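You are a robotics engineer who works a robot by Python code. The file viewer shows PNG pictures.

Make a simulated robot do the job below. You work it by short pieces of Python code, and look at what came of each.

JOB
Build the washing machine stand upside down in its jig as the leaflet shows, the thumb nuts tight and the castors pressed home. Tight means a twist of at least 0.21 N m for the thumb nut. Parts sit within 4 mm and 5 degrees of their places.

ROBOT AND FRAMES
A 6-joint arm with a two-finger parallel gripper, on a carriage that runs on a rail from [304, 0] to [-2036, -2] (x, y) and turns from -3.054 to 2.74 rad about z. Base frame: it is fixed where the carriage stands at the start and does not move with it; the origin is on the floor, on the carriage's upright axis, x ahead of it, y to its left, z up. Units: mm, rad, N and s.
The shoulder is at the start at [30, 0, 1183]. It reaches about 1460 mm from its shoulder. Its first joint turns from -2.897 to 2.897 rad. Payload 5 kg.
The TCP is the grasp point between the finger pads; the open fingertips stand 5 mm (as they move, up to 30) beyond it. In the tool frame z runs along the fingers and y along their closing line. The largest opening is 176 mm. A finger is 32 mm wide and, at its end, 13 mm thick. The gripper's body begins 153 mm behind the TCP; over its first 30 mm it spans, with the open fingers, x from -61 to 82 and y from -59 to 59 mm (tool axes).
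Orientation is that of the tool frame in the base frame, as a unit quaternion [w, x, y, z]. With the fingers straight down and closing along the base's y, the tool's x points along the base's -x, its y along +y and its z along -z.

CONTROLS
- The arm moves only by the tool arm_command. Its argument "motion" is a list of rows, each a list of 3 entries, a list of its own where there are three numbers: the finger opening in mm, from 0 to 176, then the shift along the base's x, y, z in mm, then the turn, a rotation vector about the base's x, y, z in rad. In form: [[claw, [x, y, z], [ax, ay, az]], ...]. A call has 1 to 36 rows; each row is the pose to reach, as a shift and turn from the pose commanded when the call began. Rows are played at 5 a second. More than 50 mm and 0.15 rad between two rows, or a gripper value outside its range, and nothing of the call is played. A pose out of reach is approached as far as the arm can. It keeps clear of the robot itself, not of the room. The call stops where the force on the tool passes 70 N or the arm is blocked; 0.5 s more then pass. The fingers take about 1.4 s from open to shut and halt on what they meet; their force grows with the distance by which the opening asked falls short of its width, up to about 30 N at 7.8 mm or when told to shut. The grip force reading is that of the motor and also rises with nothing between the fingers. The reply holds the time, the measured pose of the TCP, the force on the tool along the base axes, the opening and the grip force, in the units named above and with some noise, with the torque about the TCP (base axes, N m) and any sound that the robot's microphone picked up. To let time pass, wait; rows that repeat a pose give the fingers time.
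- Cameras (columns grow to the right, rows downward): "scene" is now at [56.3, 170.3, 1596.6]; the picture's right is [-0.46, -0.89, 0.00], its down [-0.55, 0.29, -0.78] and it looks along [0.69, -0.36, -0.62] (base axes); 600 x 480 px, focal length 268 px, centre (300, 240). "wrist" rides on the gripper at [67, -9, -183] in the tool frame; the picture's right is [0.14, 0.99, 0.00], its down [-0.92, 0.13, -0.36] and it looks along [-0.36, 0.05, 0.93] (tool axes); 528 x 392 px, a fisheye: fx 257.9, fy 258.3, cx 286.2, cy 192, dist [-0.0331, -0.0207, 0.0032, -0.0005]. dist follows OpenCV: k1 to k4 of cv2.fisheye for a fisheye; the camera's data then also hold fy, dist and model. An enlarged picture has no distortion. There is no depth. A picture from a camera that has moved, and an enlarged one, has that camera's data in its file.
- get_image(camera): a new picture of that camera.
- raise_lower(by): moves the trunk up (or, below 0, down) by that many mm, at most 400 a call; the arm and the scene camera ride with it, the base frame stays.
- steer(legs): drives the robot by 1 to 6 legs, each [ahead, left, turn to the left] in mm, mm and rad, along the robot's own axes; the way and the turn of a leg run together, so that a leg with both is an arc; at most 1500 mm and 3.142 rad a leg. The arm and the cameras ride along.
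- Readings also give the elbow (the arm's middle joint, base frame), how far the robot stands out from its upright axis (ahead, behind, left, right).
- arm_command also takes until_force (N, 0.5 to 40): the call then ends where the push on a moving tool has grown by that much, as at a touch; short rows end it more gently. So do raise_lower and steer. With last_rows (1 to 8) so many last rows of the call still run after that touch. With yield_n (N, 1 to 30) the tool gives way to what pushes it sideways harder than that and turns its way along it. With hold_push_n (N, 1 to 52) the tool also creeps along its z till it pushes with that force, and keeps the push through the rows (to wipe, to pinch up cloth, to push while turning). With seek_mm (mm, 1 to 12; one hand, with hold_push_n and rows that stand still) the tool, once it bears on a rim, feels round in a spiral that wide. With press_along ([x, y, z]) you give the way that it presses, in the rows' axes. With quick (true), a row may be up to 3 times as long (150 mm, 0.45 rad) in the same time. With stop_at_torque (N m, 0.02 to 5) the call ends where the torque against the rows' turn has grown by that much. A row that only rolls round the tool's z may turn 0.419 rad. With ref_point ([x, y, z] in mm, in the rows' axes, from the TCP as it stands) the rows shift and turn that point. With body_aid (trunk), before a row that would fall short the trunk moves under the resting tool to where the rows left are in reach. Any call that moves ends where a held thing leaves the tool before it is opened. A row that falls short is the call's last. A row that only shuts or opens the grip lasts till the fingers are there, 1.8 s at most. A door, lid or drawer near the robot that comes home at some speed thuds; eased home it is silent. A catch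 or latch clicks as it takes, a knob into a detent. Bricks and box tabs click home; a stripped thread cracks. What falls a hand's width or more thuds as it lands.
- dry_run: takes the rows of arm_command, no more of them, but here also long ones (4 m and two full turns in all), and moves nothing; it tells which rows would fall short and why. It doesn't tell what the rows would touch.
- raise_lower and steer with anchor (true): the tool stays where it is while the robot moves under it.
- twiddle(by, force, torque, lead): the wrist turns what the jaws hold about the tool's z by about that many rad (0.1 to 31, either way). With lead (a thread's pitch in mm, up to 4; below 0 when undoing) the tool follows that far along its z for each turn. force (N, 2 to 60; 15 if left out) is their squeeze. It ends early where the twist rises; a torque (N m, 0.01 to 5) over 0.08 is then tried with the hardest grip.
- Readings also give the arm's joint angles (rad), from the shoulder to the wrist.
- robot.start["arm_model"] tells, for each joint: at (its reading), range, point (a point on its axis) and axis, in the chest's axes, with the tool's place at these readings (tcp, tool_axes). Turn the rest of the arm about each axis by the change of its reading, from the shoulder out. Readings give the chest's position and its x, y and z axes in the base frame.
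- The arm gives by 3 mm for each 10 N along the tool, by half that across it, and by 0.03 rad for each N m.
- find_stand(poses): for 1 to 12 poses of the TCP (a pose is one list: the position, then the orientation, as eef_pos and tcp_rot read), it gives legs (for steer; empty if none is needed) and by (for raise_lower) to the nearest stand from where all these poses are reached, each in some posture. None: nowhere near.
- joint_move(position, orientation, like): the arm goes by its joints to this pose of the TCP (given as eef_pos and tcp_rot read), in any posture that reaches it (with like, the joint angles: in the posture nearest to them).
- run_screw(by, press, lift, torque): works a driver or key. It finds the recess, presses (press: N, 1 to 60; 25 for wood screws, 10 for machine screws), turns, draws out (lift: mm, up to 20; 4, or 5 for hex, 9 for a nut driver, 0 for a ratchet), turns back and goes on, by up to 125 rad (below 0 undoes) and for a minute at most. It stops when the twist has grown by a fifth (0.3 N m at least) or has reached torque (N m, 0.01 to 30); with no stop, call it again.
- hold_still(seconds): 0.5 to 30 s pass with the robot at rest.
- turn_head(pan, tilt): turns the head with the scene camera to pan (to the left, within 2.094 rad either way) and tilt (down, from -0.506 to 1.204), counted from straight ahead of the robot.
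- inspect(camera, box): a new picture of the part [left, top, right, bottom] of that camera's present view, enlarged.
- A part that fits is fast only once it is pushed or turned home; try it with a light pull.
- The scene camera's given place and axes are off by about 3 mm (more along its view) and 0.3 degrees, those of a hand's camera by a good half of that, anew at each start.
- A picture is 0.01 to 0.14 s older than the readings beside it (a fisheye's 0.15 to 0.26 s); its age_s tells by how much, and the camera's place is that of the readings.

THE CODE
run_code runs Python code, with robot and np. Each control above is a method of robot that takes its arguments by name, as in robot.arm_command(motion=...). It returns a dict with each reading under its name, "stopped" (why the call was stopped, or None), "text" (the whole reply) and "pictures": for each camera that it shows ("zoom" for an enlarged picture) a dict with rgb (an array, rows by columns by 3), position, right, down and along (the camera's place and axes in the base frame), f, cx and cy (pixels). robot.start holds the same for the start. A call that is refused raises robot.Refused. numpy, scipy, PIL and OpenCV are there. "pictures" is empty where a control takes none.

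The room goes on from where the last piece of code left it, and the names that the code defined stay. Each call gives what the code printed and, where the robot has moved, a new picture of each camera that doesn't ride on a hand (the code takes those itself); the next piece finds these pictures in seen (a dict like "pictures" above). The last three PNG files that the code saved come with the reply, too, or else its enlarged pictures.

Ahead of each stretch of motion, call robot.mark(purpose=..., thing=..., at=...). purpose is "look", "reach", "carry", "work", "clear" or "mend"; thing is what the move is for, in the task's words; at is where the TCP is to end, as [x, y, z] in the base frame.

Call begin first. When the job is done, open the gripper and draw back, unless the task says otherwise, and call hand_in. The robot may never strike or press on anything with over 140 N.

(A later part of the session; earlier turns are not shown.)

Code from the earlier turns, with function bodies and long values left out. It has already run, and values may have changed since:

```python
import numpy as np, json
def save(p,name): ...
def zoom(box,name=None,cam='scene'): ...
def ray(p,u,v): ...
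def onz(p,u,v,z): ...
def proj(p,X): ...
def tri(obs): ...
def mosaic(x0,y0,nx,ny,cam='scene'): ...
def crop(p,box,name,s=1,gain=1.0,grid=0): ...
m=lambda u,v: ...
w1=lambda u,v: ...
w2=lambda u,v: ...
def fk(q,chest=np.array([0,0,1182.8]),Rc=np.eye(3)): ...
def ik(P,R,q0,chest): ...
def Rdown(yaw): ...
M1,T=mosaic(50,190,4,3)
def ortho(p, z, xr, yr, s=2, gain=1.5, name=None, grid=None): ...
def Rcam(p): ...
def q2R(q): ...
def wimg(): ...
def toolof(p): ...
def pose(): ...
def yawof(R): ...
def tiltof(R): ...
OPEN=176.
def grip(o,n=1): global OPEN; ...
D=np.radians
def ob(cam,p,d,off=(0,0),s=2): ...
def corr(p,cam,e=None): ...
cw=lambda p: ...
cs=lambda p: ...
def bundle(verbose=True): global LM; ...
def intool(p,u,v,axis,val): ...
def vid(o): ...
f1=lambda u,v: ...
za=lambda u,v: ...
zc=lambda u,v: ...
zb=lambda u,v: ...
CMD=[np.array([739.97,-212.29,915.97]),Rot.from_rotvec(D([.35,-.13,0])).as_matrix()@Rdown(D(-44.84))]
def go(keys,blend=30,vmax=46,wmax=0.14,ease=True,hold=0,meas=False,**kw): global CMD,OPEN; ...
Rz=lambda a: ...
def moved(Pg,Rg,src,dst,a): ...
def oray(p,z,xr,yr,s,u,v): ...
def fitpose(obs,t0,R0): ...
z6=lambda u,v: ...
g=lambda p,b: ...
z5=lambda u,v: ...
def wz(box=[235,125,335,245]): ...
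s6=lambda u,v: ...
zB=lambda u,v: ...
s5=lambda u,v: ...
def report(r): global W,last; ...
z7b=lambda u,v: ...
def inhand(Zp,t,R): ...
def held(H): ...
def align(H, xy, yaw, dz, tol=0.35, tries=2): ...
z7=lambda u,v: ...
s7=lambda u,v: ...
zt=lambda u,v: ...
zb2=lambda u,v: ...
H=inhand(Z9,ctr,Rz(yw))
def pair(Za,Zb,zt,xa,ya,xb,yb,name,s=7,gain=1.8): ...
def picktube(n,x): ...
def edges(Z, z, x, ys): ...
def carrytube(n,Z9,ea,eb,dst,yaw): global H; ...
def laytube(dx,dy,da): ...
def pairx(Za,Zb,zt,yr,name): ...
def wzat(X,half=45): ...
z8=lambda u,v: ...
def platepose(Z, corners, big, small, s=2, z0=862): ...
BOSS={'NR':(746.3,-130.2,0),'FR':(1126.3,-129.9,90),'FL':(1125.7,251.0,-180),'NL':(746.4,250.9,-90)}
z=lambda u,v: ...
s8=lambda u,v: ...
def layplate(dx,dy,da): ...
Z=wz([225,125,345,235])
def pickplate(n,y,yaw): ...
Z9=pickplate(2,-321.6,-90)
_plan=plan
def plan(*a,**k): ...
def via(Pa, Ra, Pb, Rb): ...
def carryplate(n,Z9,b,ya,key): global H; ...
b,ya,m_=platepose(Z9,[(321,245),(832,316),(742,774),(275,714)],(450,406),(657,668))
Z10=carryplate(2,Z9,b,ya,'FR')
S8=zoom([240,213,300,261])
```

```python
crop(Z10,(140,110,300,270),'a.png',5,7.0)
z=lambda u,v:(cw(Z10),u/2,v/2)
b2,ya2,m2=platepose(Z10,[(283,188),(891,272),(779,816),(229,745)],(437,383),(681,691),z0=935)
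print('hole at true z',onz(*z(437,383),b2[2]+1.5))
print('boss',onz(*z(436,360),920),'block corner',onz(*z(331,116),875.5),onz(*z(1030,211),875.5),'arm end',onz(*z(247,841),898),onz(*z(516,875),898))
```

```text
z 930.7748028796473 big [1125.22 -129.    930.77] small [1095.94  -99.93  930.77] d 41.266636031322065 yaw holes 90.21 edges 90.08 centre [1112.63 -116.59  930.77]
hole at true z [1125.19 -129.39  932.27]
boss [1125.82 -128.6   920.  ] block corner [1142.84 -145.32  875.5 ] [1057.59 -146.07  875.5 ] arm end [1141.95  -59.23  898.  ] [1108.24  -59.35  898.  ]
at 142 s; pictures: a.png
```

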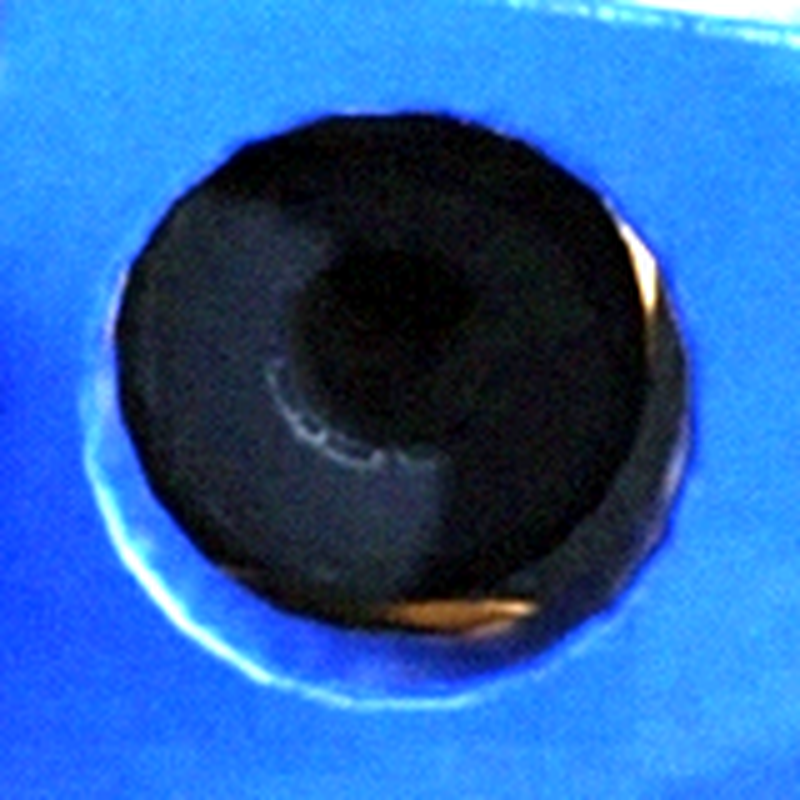

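```python
def layplate(dx,dy,da):
    t,R=held(H);piv=CMD[0]+(t-pose()[0]);a=D(da)
    p=piv+Rz(a)@(CMD[0]-piv)+[dx,dy,0]
    r=go([(p+[0,0,-2.5],Rz(a)@CMD[1],None,1.5),(p+[0,0,-30],None,None)],vmax=4.5,blend=1,ease=False,until_force=4);print(held(H)[0])
    Z=wz([225,125,345,235]);crop(Z,(0,0,528,528),'a.png',1.3,2.0)
layplate(0.5,0.6,0.2)
S8=zoom([240,213,300,261]);crop(S8,(0,0,600,480),'b.png',1.3,1.8)
```

```text
t 144.1 P [1114.22 -115.96  931.21] yaw 89.99 tilt [-0.21 -0.31] F [0.0, -0.4, 0.4] T [0.03, 0.05, -0.02] open 58.8 grip 29.7 stop stopped in row 8: the force on the tool changed by as much as was asked; the commanded pos []
   err [0. 0. 0.] [0. 0. 0.]
[1126.96 -129.47  906.23]
at 144 s; pictures: scene, a.png, b.png
```

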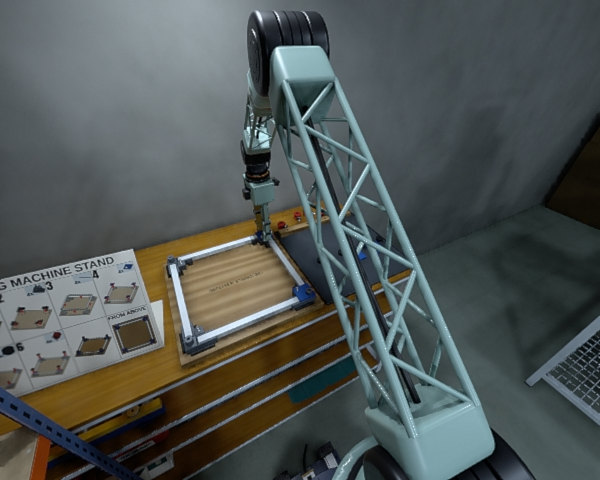

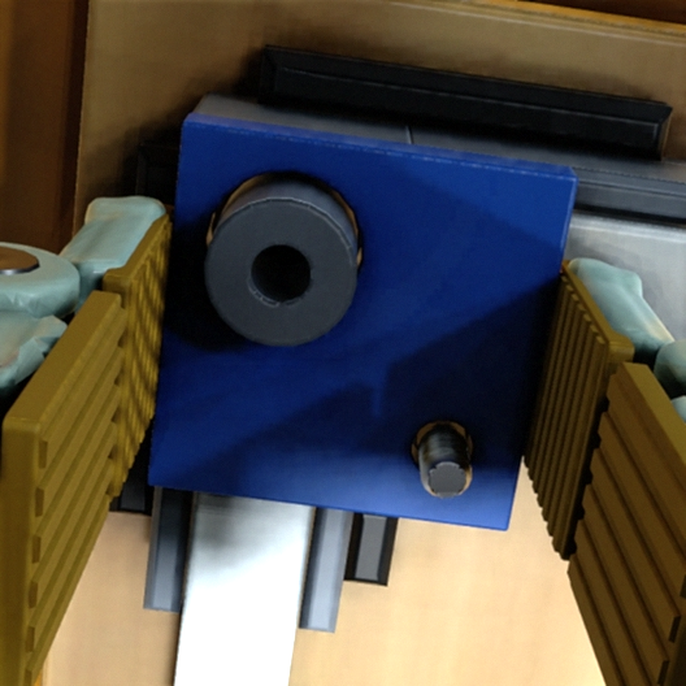

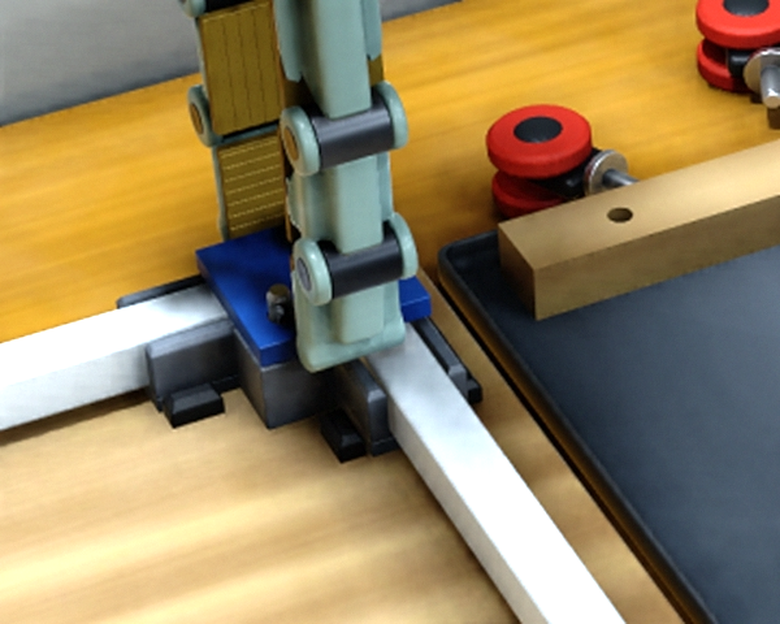

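```python
robot.mark(purpose='clear',thing='plate 2',at=[1114,-116,976])
r=grip(70)
Z9=pickplate(3,-421.6,0)
```

```text
t 144.9 P [1114.28 -115.99  931.23] yaw 89.97 tilt [-0.18 -0.36] F [0.2, 0.2, 0.3] T [0.01, 0.02, -0.02] open 70.8 grip 0.0 stop  ['mean force: [-0.12, -0.04, 0.37]']
t 149.2 P [ 866.02 -423.29  886.46] yaw -0.01 tilt [0.13 0.06] F [0.1, -0.1, 0.3] T [0.02, -0.02, 0.0] open 70.8 grip 0.1 stop  []
   err [ 2.02 -1.69  0.86] [ 0.13  0.06 -0.01]
t 149.9 P [ 866.08 -423.33  886.37] yaw -0.01 tilt [0.12 0.04] F [-0.6, -0.2, -0.6] T [-0.02, -0.02, -0.01] open 58.8 grip 28.3 stop  ['mean force: [-0.29, -0.05, -0.08]']
at 150 s; pictures: scene, a.png
```

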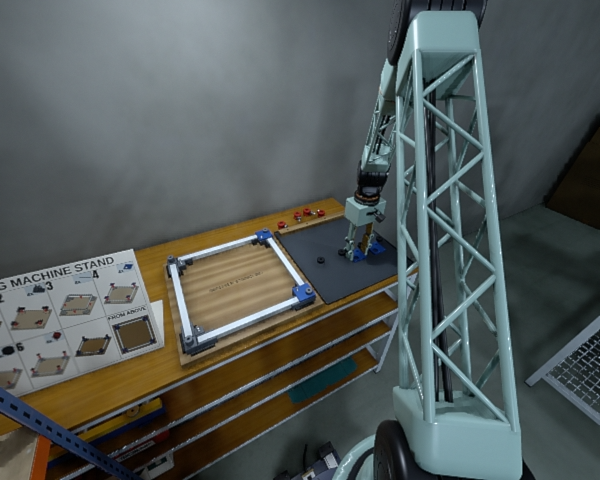

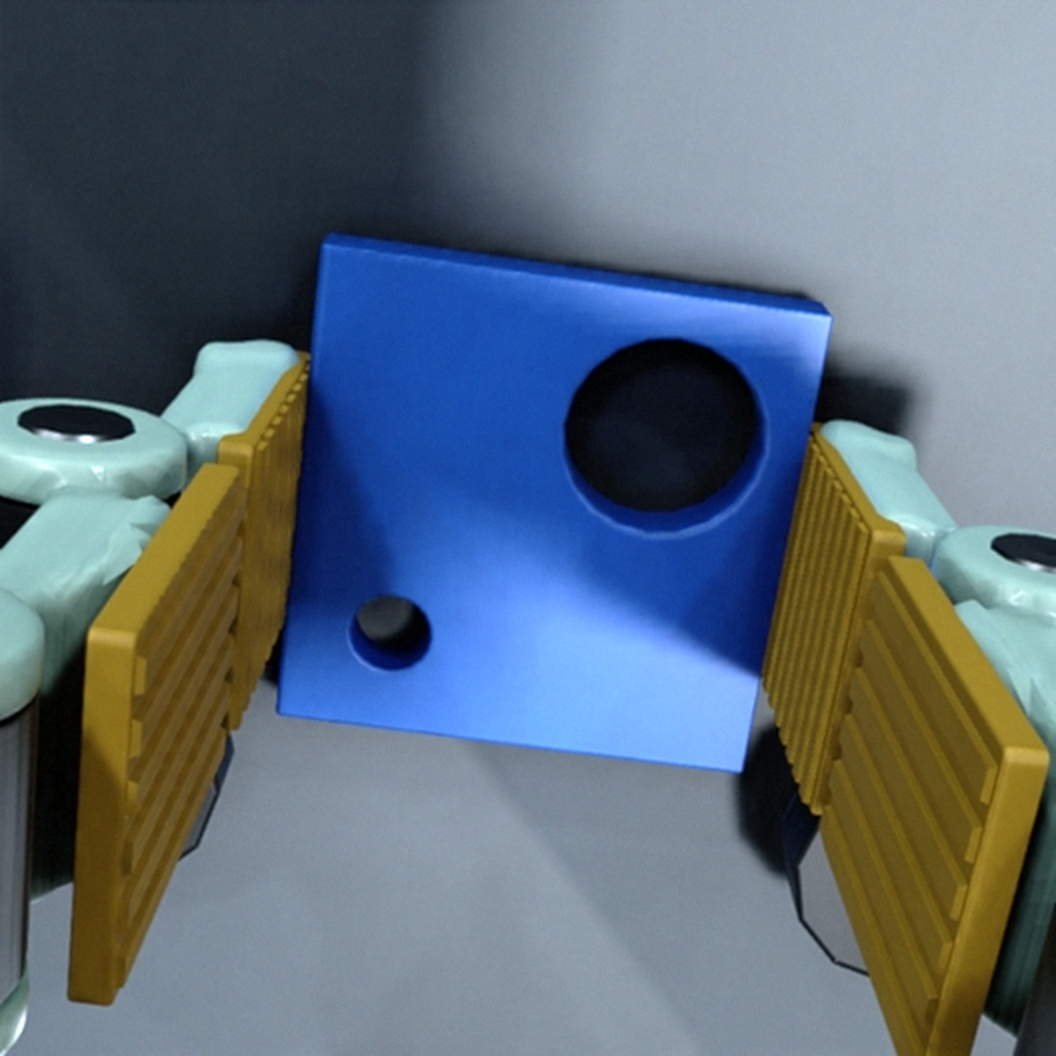

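```python
b,ya,m_=platepose(Z9,[(323,246),(832,317),(743,773),(278,714)],(666,438),(390,633))
Z10=carryplate(3,Z9,b,ya,'FL')
```

```text
z 860.6377623714379 big [ 853.12 -410.11  860.64] small [ 882.32 -439.71  860.64] d 41.579915610589495 yaw holes -90.39 edges -89.90 centre [ 865.69 -422.89  860.64]
t 155.0 P [1112.65  235.81  956.08] yaw -89.98 tilt [ 0.03 -0.13] F [0.5, 0.3, -0.1] T [0.02, -0.03, -0.04] open 58.8 grip 27.7 stop  ['mean force: [-0.27, -0.22, -0.72]']
   err [ 0.2  -2.26 -1.15] [-0.01 -0.02  0.13]
[1125.88  248.77  930.35]
at 155 s; pictures: scene, a.png
```

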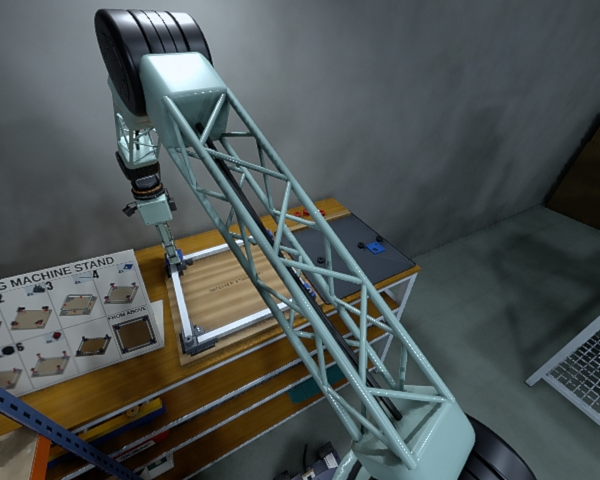

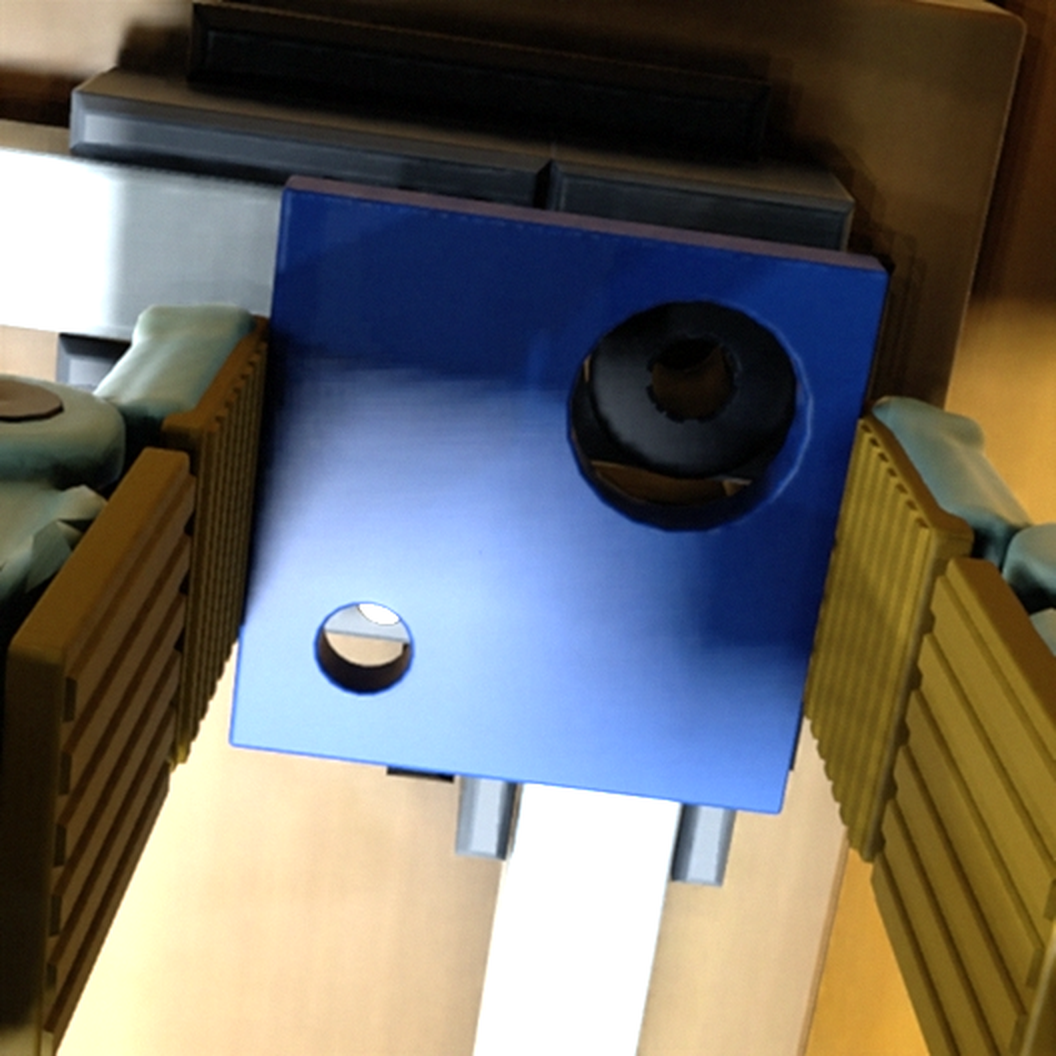

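```python
z=lambda u,v:(cw(Z10),u/2,v/2)
b2,ya2,m2=platepose(Z10,[(285,189),(888,272),(779,814),(230,745)],(690,416),(364,647),z0=935)
hb=onz(*z(690,416),b2[2]+1.5);bo=onz(*z(691,379),920);print(hb,bo)
e1,e2=onz(*z(72,91),898),onz(*z(853,203),898);print(e1,e2,onz(*z(456,854),898),onz(*z(724,886),898))
da=np.degrees(np.arctan2(*(e2-e1)[1::-1]))-((np.degrees(ya2)+45)%90-45);print(da)
d=bo-hb;assert np.abs(d[:2]).max()<3.5 and abs(da)<1
layplate(d[0],d[1],da)
```

```text
z 930.3494419828078 big [1125.75  248.94  930.35] small [1096.29  219.78  930.35] d 41.457067582166374 yaw holes -180.29 edges -179.95 centre [1112.99  236.3   930.35]
[1125.58  249.34  931.85] [1126.37  250.15  920.  ]
[1056.65  267.11  898.  ] [1143.32  267.03  898.  ] [1109.81  180.72  898.  ] [1143.67  180.92  898.  ]
-0.10393243281215508
t 157.3 P [1112.7   238.78  930.98] yaw -90.04 tilt [ 0.12 -0.14] F [0.8, -1.0, 0.5] T [-0.02, -0.03, -0.03] open 58.8 grip 28.1 stop stopped in row 8: the force on the tool changed by as much as was asked; the commanded pos []
   err [0. 0. 0.] [0. 0. 0.]
[1125.94  251.77  905.27]
at 157 s; pictures: scene, a.png
```

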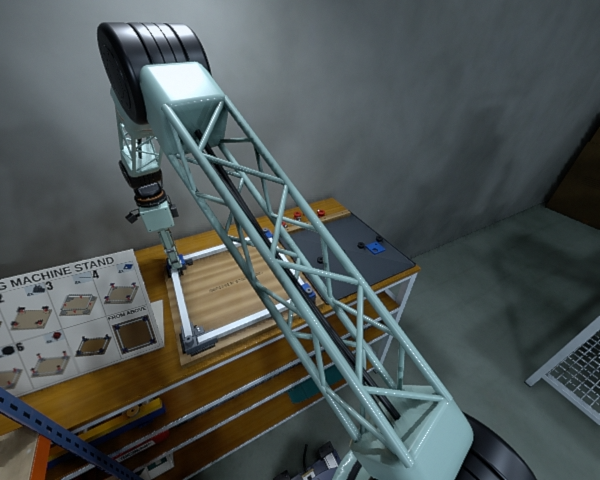

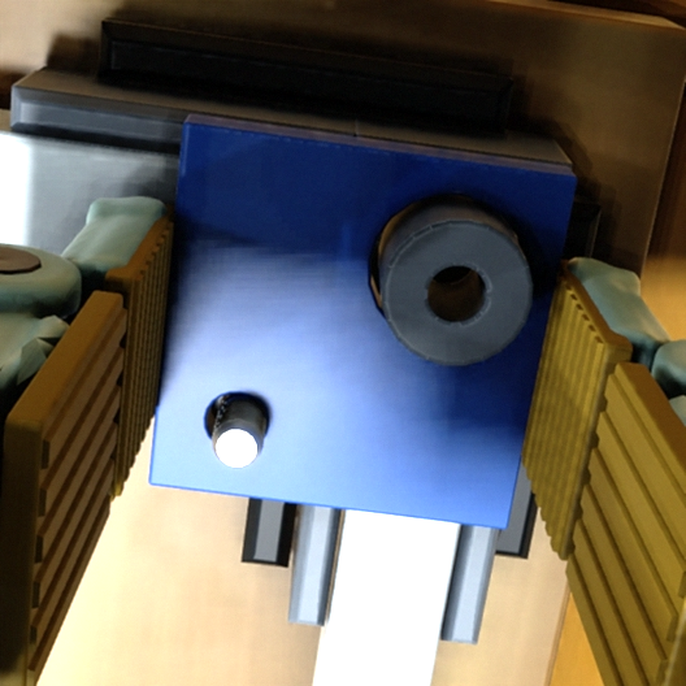

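```python
robot.mark(purpose='clear',thing='plate 3',at=[1113,239,976])
r=grip(70)
Z9=pickplate(4,-521.4,-90)
```

```text
t 158.1 P [1112.66  238.87  930.98] yaw -90.04 tilt [ 0.12 -0.09] F [-0.4, -0.4, 0.4] T [-0.01, 0.02, -0.01] open 69.8 grip 0.0 stop  ['mean force: [-0.01, -0.02, 0.32]']
t 163.6 P [ 863.9  -522.31  886.21] yaw -89.95 tilt [ 0.09 -0.11] F [-0.4, 0.7, -0.7] T [0.01, 0.02, 0.0] open 69.8 grip 0.1 stop  []
   err [-0.1  -0.91  0.61] [ 0.09 -0.11  0.05]
t 164.3 P [ 862.57 -522.36  886.15] yaw -90.01 tilt [ 0.08 -0.24] F [0.2, 0.0, -0.2] T [0.0, 0.03, -0.01] open 58.7 grip 30.1 stop  ['mean force: [-0.13, 0.14, -0.15]']
at 164 s; pictures: scene, a.png
```

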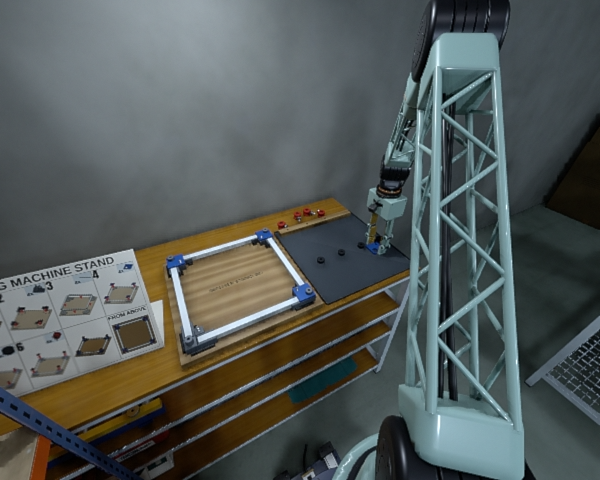

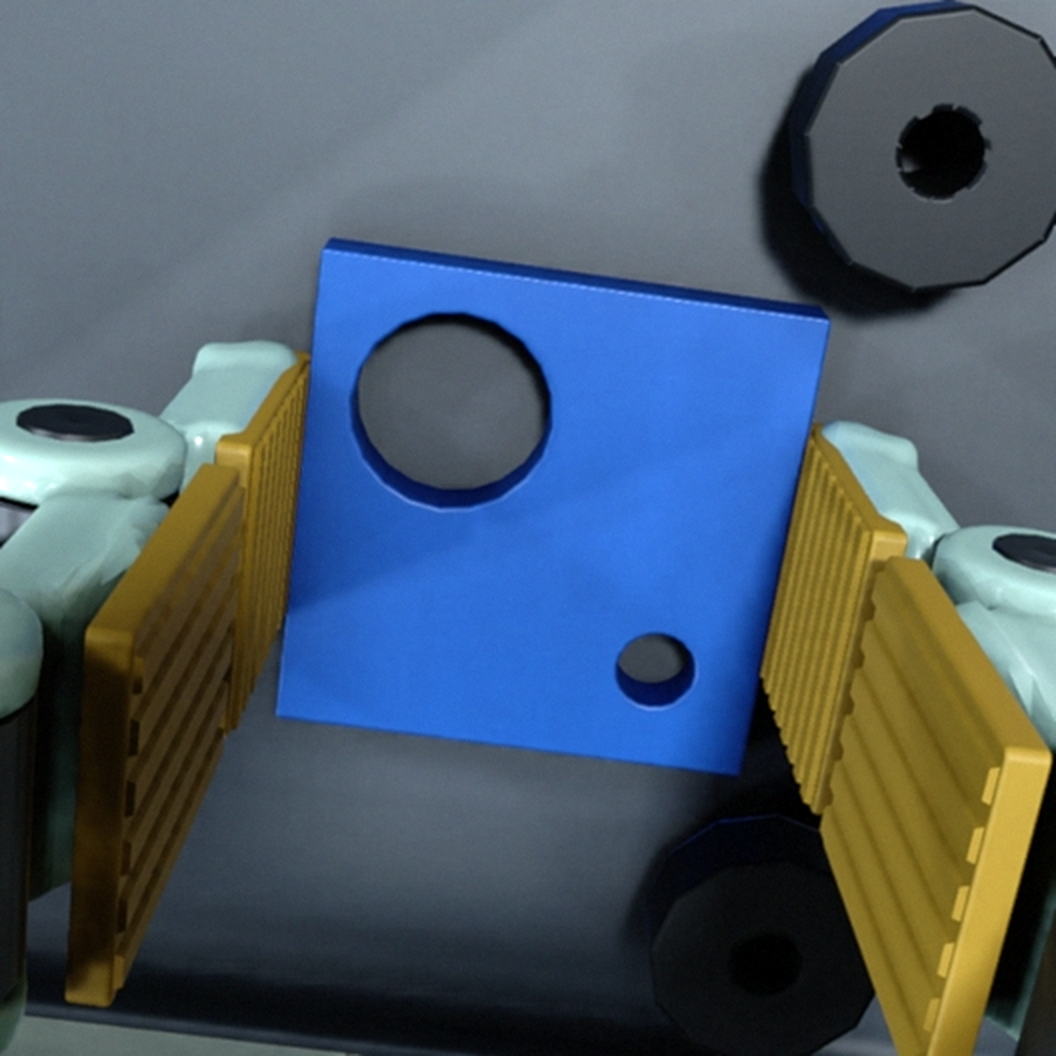

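```python
ZN=Z9
print('nutC',onz(cw(ZN),943/2,151/2,873.3),'nutD',onz(cw(ZN),765/2,962/2,873.3))
b,ya,m_=platepose(Z9,[(323,249),(830,321),(739,775),(277,715)],(451,410),(655,671))
Z10=carryplate(4,Z9,b,ya,'NL')
```

```text
nutC [ 898.05 -471.29  873.3 ] nutD [ 897.66 -570.76  873.3 ]
z 859.6636160640596 big [ 850.24 -509.73  859.66] small [ 879.52 -539.4   859.66] d 41.68715788450054 yaw holes -90.37 edges -90.12 centre [ 862.95 -522.53  859.66]
t 169.6 P [759.62 236.62 959.7 ] yaw -89.92 tilt [ 0.03 -0.23] F [-0.1, 0.5, 0.0] T [0.07, -0.03, -0.01] open 58.7 grip 29.4 stop  ['mean force: [0.02, 0.04, -0.58]']
   err [ 0.86 -1.68  1.71] [-0.04  0.02 -0.03]
[747.26 249.2  933.21]
at 170 s; pictures: scene, a.png
```

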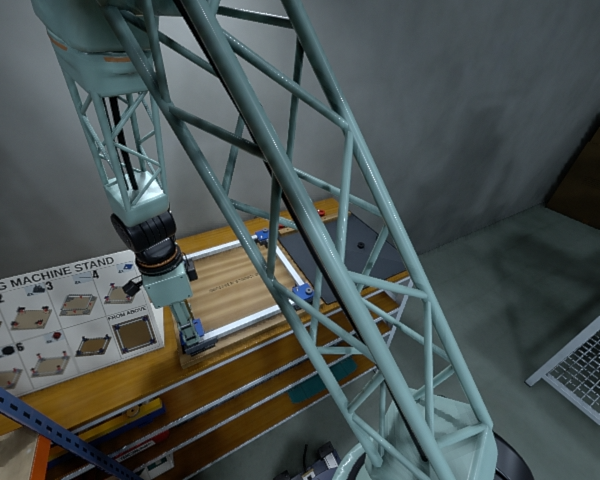

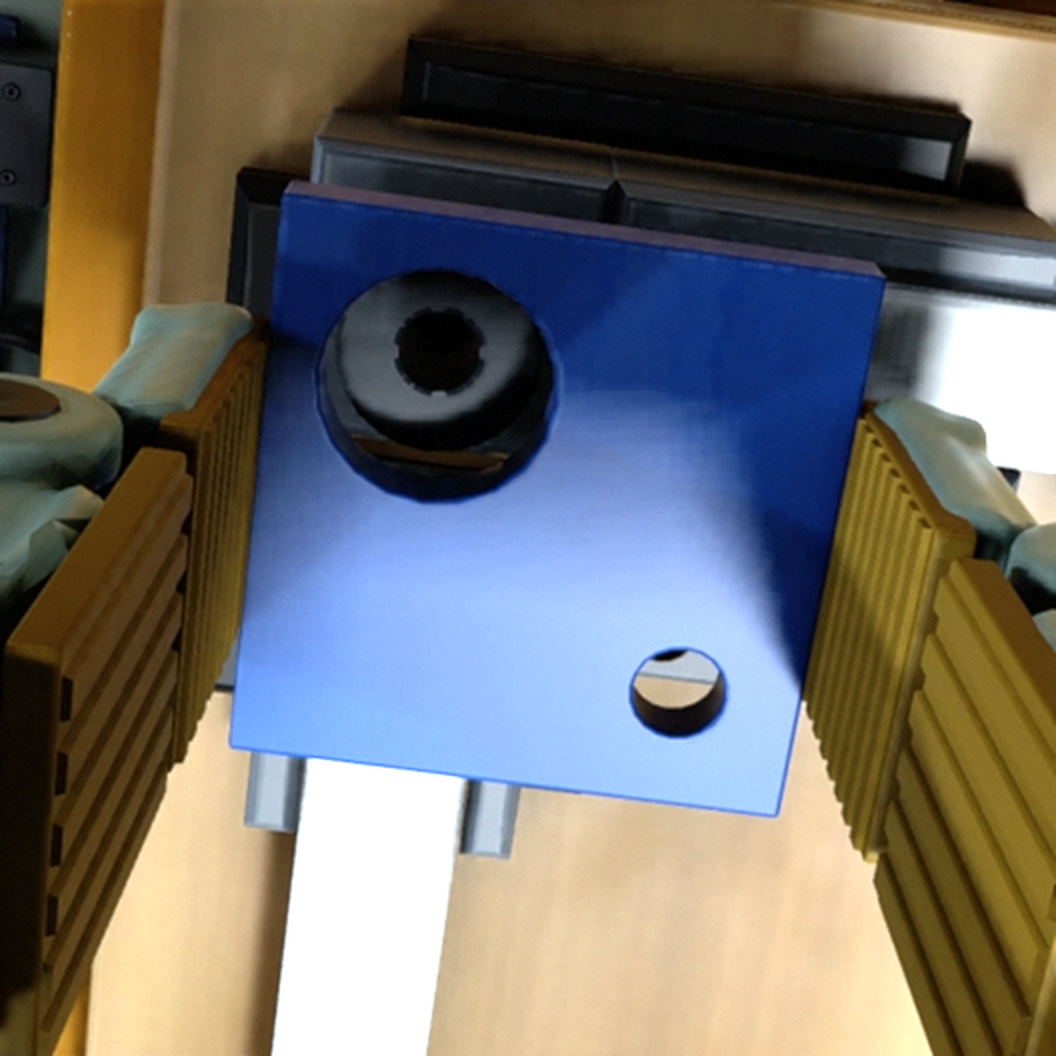

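```python
z=lambda u,v:(cw(Z10),u/2,v/2)
b2,ya2,m2=platepose(Z10,[(284,194),(885,278),(777,817),(230,747)],(439,385),(678,693),z0=935)
hb=onz(*z(439,385),b2[2]+1.5);bo=onz(*z(439,351),920);print(hb,bo)
e1,e2=onz(*z(333,107),875.5),onz(*z(1025,208),875.5);print(e1,e2,onz(*z(245,826),898),onz(*z(510,859),898))
da=np.degrees(np.arctan2(*(e2-e1)[1::-1]))-((np.degrees(ya2)+45)%90-45);print(da)
d=bo-hb;assert np.abs(d[:2]).max()<3.5 and abs(da)<1
layplate(d[0],d[1],da)
```

```text
z 933.2728433851723 big [747.55 249.23 933.27] small [776.57 219.73 933.27] d 41.38808608504266 yaw holes -90.47 edges -89.95 centre [759.95 236.45 933.27]
[747.56 249.63 934.77] [747.02 249.35 920.  ]
[730.22 266.4  875.5 ] [815.99 266.22 875.5 ] [730.27 179.9  898.  ] [763.91 179.92 898.  ]
-0.16866017061567723
t 171.1 P [757.98 236.35 952.51] yaw -89.93 tilt [ 0.01 -0.16] F [-0.7, -0.3, 0.9] T [-0.01, -0.02, 0.03] open 58.7 grip 29.3 stop stopped in row 5: the force on the tool changed by as much as was asked; the commanded pos []
   err [0. 0. 0.] [0. 0. 0.]
[745.59 248.93 926.03]
at 171 s; pictures: scene, a.png
```

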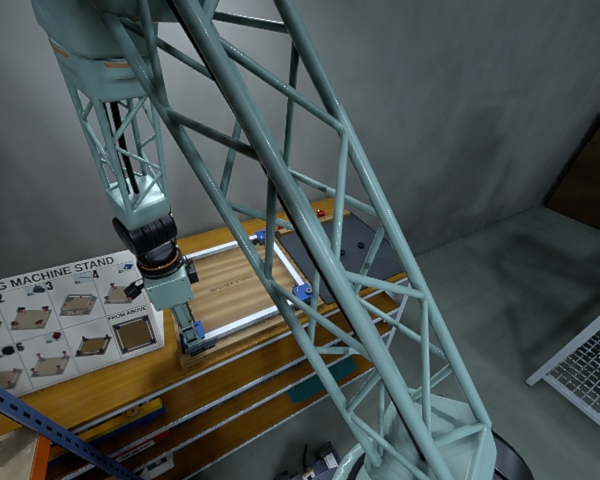

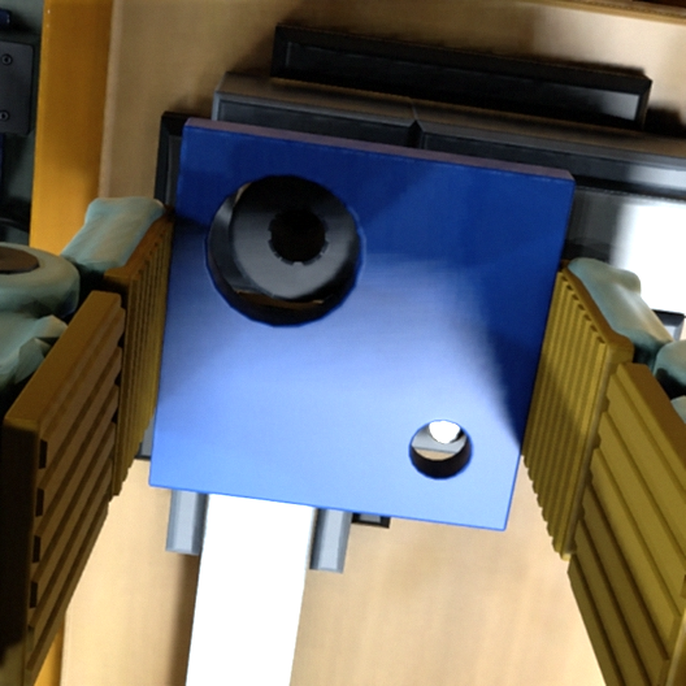

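```python
Z=wz([225,125,345,235]);z=lambda u,v:(cw(Z),u/1.3,v/1.3)
hb=onz(*z(285.5,250.3),927.5);bo=onz(*z(298,236),920);hs=onz(*z(441,450),927.5);st=onz(*z(444,431),918);print(hb,bo,hs,st)
d=((bo-hb)+(st-hs))/2;print(d)
p=CMD[0]+[d[0],d[1],0]
robot.mark(purpose='mend',thing='plate 4',at=[759,237,931])
r=go([(p+[0,0,0.8],None,None,1.5),(p+[0,0,-24],None,None)],vmax=4,blend=0.5,ease=False,until_force=4);print(held(H)[0])
Z=wz([225,125,345,235]);crop(Z,(0,0,528,528),'a.png',1.3,2.0)
```

```text
[745.91 249.33 927.5 ] [747.52 249.89 920.  ] [774.74 220.11 927.5 ] [775.93 219.72 918.  ]
[ 1.39  0.09 -8.5 ]
t 172.2 P [760.82 236.76 953.02] yaw -89.98 tilt [ 0.02 -0.22] F [0.4, 1.0, 1.2] T [0.04, 0.03, 0.0] open 58.7 grip 29.8 stop stopped in row 3: the force on the tool changed by as much as was asked; the commanded pos []
   err [0. 0. 0.] [0. 0. 0.]
[748.47 249.36 926.52]
at 172 s; pictures: scene, a.png
```

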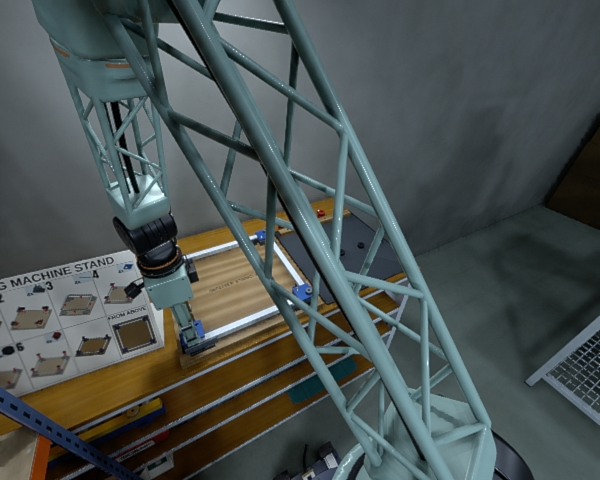

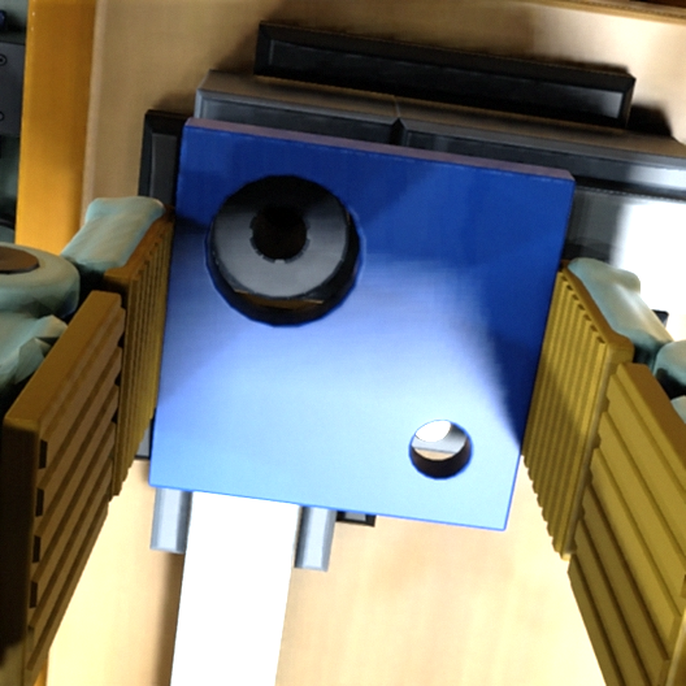

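```python
def seek(push,mm,n=5,**kw):
    global CMD
    r=robot.arm_command(motion=[[OPEN,[0,0,0],[0,0,0]]]*n,hold_push_n=push,seek_mm=mm,**kw);report(r);print(r['stopped']);CMD=list(pose());return r
r=seek(6,3);print(held(H)[0])
Z=wz([225,125,345,235]);crop(Z,(0,0,528,528),'a.png',1.3,2.0)
```

```text
t 177.5 P [758.76 236.74 932.57] yaw -89.98 tilt [-0.4  -0.54] F [-0.2, 0.0, 0.3] T [0.02, 0.02, 0.0] open 58.7 grip 29.2 stop stopped in row 5: it sank and bears again, or is held from two sides; the commanded pose i ['mean force: [0.11, -0.15, 2.7]', 'the tool went since the first touch: [-2.0, 1.4, -19.7]']
stopped in row 5: it sank and bears again, or is held from two sides; the commanded pose is now the measured one
[746.56 249.14 905.91]
at 177 s; pictures: scene, a.png
```

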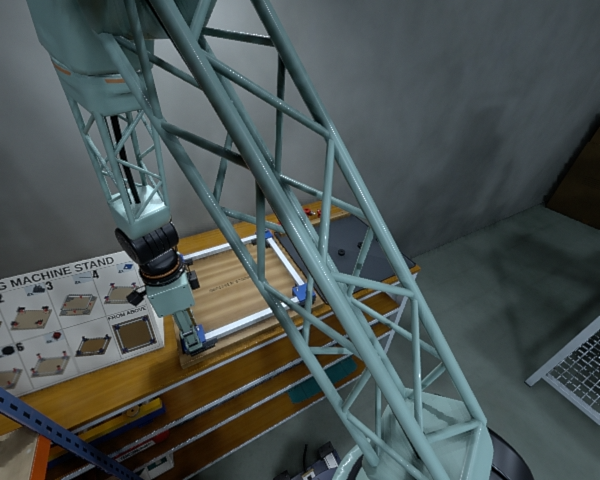

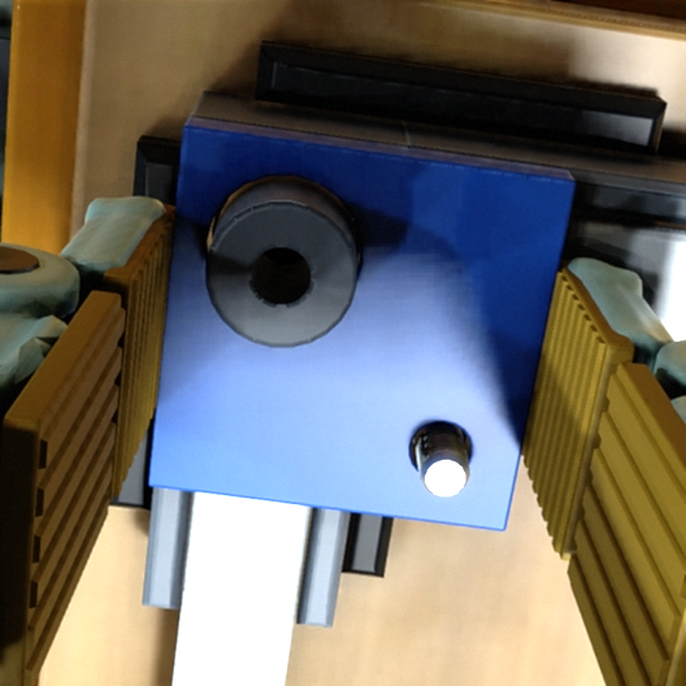

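```python
c=cw(ZN);n0=onz(c,943/2,151/2,873.3)
for u,v in [(968,6),(1040,38),(1047,238),(988,282),(912,291),(848,262),(808,203),(805,130),(832,64)]:
    d=onz(c,u/2,v/2,873.3)-n0;print(round(np.degrees(np.arctan2(d[1],d[0]))%30,1),round(np.linalg.norm(d),1),end=' | ')
print()
crop(M1,(1590,380,1790,460),'a.png',6,3.5)
Sn=zoom([165,315,225,363]);crop(Sn,(0,0,600,480),'b.png',1.5,1.8)
```

```text
2.5 14.5 | 29.3 14.5 | 0.6 14.9 | 1.4 15.0 | 29.7 14.9 | 29.4 14.8 | 29.1 14.9 | 29.6 14.8 | 2.3 15.0 |
at 177 s; pictures: a.png, b.png
```

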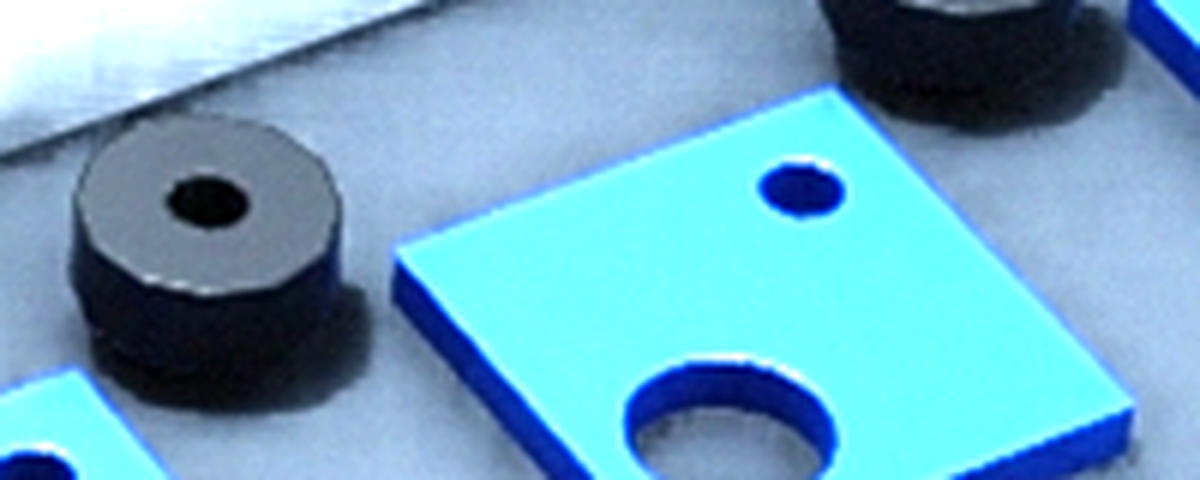

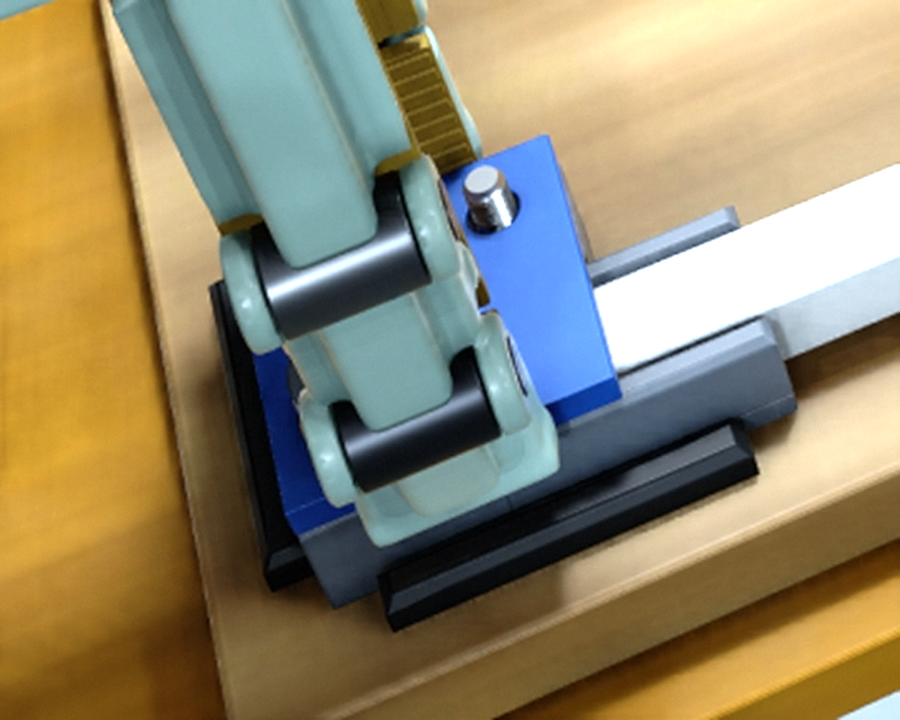

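```python
def picknut(n,xy,yaw,up=45):
    robot.mark(purpose='reach',thing='thumb nut %d'%n,at=[xy[0],xy[1],894])
    p=CMD[0];top=np.array([xy[0],xy[1],968.]);a=p+[0,0,up]
    ks=via(a,CMD[1],top,Rdown(D(yaw)));ks[-1]=(ks[-1][0],ks[-1][1],42)
    go([(a,None,None,25)]+ks+[((xy[0],xy[1],894.3),None,None,18)],blend=20)
    grip(20)
    Z=wz([240,135,330,225]);crop(Z,(0,0,528,528),'a.png',2,3.0);return Z
robot.mark(purpose='clear',thing='plate 4',at=[759,237,977])
r=grip(70)
Zn=picknut(1,(899.7,-271.3),-15)
Sn=zoom([300,240,350,280]);crop(Sn,(0,0,600,480),'b.png',1.5,2.5)
```

```text
t 178.0 P [758.77 236.79 932.57] yaw -89.99 tilt [-0.41 -0.49] F [0.4, -0.1, 0.2] T [0.01, 0.04, 0.0] open 70.3 grip 0.1 stop  ['mean force: [-0.15, 0.24, -0.36]']
t 182.3 P [ 902.48 -269.94  894.45] yaw -14.98 tilt [-0.03  0.22] F [-0.1, 0.6, 0.1] T [-0.02, -0.04, -0.01] open 42.5 grip 0.1 stop  []
   err [2.78 1.36 0.15] [-0.03  0.22  0.02]
t 183.4 P [ 902.4  -270.01  894.55] yaw -14.98 tilt [-0.02  0.21] F [0.5, 0.0, -0.3] T [0.01, -0.04, 0.03] open 28.9 grip 28.6 stop  ['mean force: [-0.21, -0.01, 0.21]']
at 183 s; pictures: scene, a.png, b.png
```

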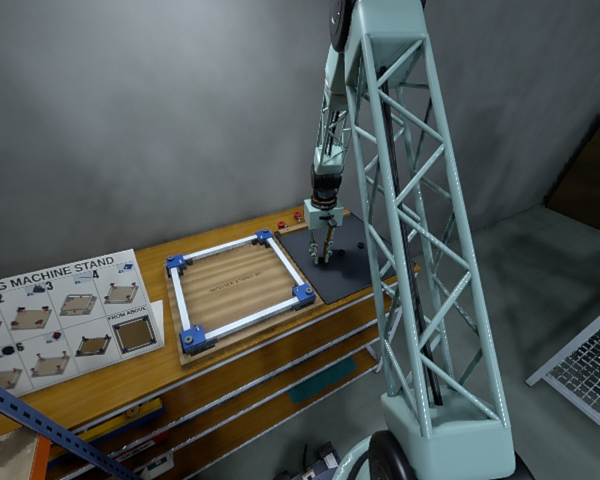

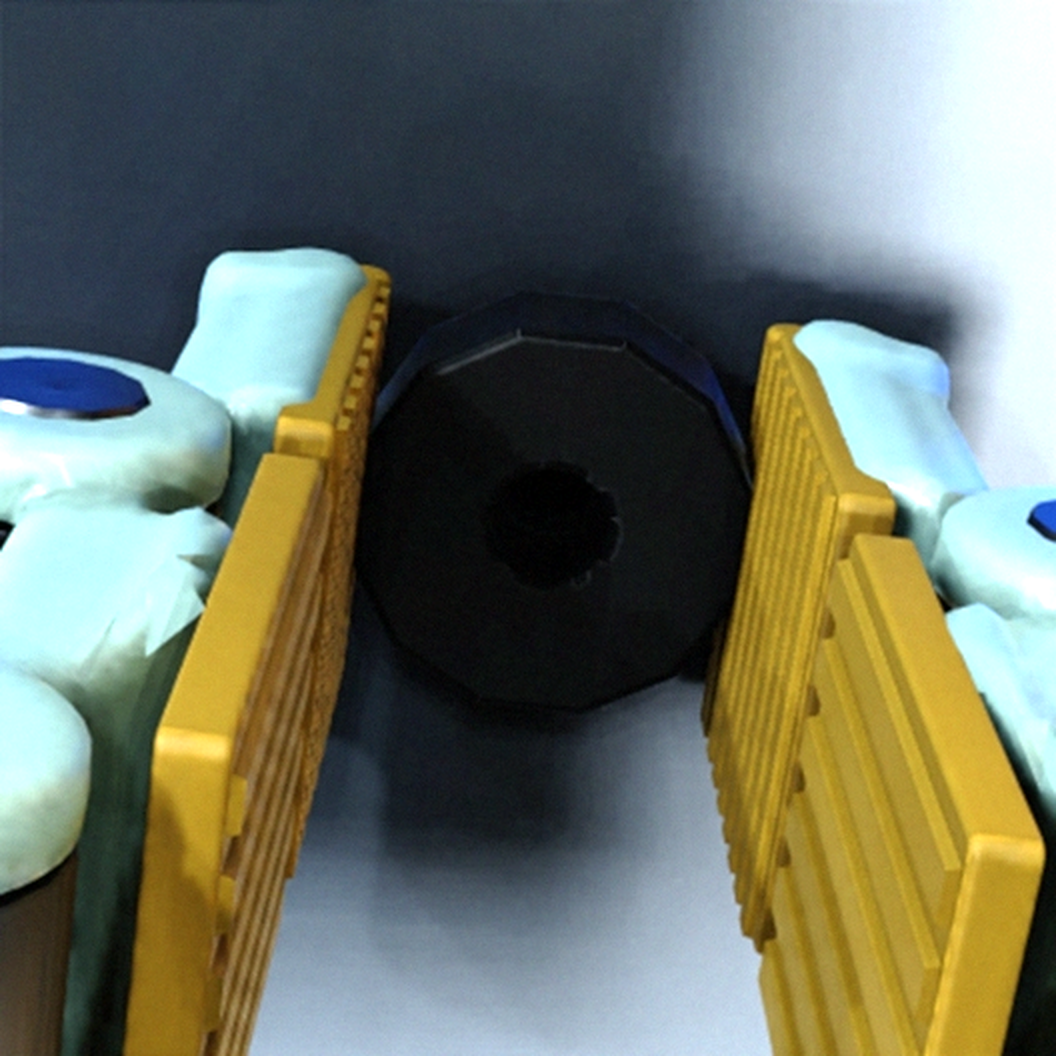

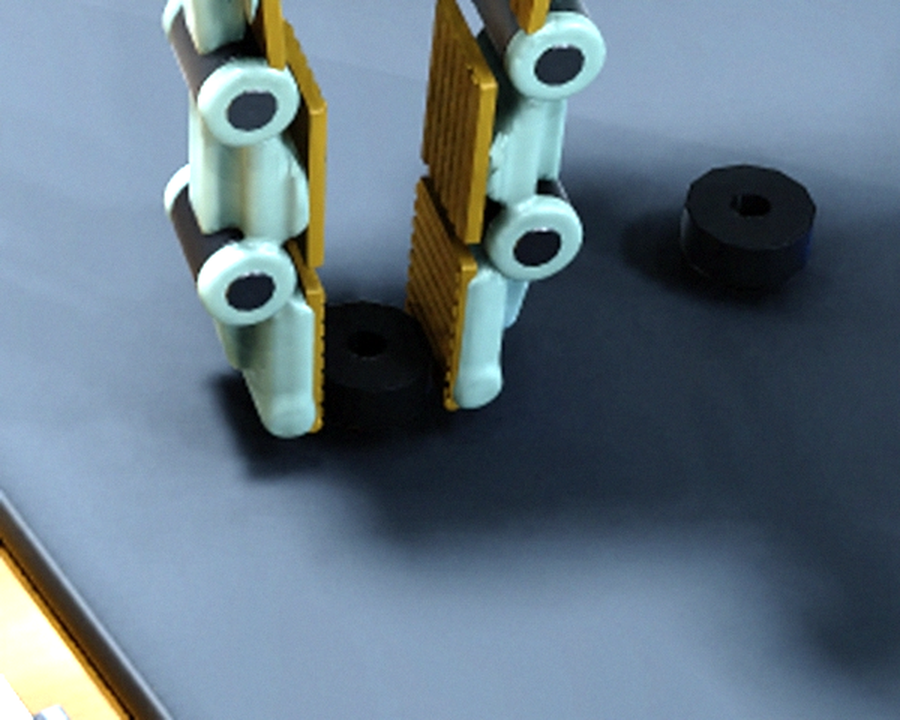

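```python
STUD={'NR':(775.4,-101.1),'FR':(1097.2,-100.8),'FL':(1096.8,221.8),'NL':(775.7,221.3)}
def carrynut(n,Zn,uv,key,yaw):
    global H
    t=onz(cw(Zn),uv[0]/2,uv[1]/2,873.3);H=inhand(Zn,t,np.eye(3));print('nut in tool',H[0])
    Rp=Rdown(D(yaw));Pp=np.array([*STUD[key],918+17.5])-Rp@H[0]
    robot.mark(purpose='carry',thing='thumb nut %d'%n,at=Pp.round().tolist())
    a=CMD[0]+[0,0,92]
    go([(a,None,None,30)]+via(a,CMD[1],Pp+[0,0,32],Rp)+[(Pp+[0,0,6],None,None,12)],blend=22,hold=2)
    print(held(H)[0]);Z=wz([225,100,345,220]);crop(Z,(0,0,528,528),'a.png',2,2.2);return Z
Z11=carrynut(1,Zn,(553,525),'NR',45)
S8=zoom([280,268,330,308]);crop(S8,(0,0,600,480),'b.png',2,2.0)
```

```text
nut in tool [ 0.91  0.34 21.26]
t 187.0 P [775.53 -96.76 961.83] yaw 45.09 tilt [-0.12  0.08] F [0.6, -0.6, -0.7] T [-0.01, -0.02, -0.01] open 28.9 grip 28.8 stop  ['mean force: [0.25, -0.4, -0.29]']
   err [-0.76  3.93 -0.92] [-0.12  0.08  0.09]
[774.62 -97.21 940.58]
at 187 s; pictures: scene, a.png, b.png
```

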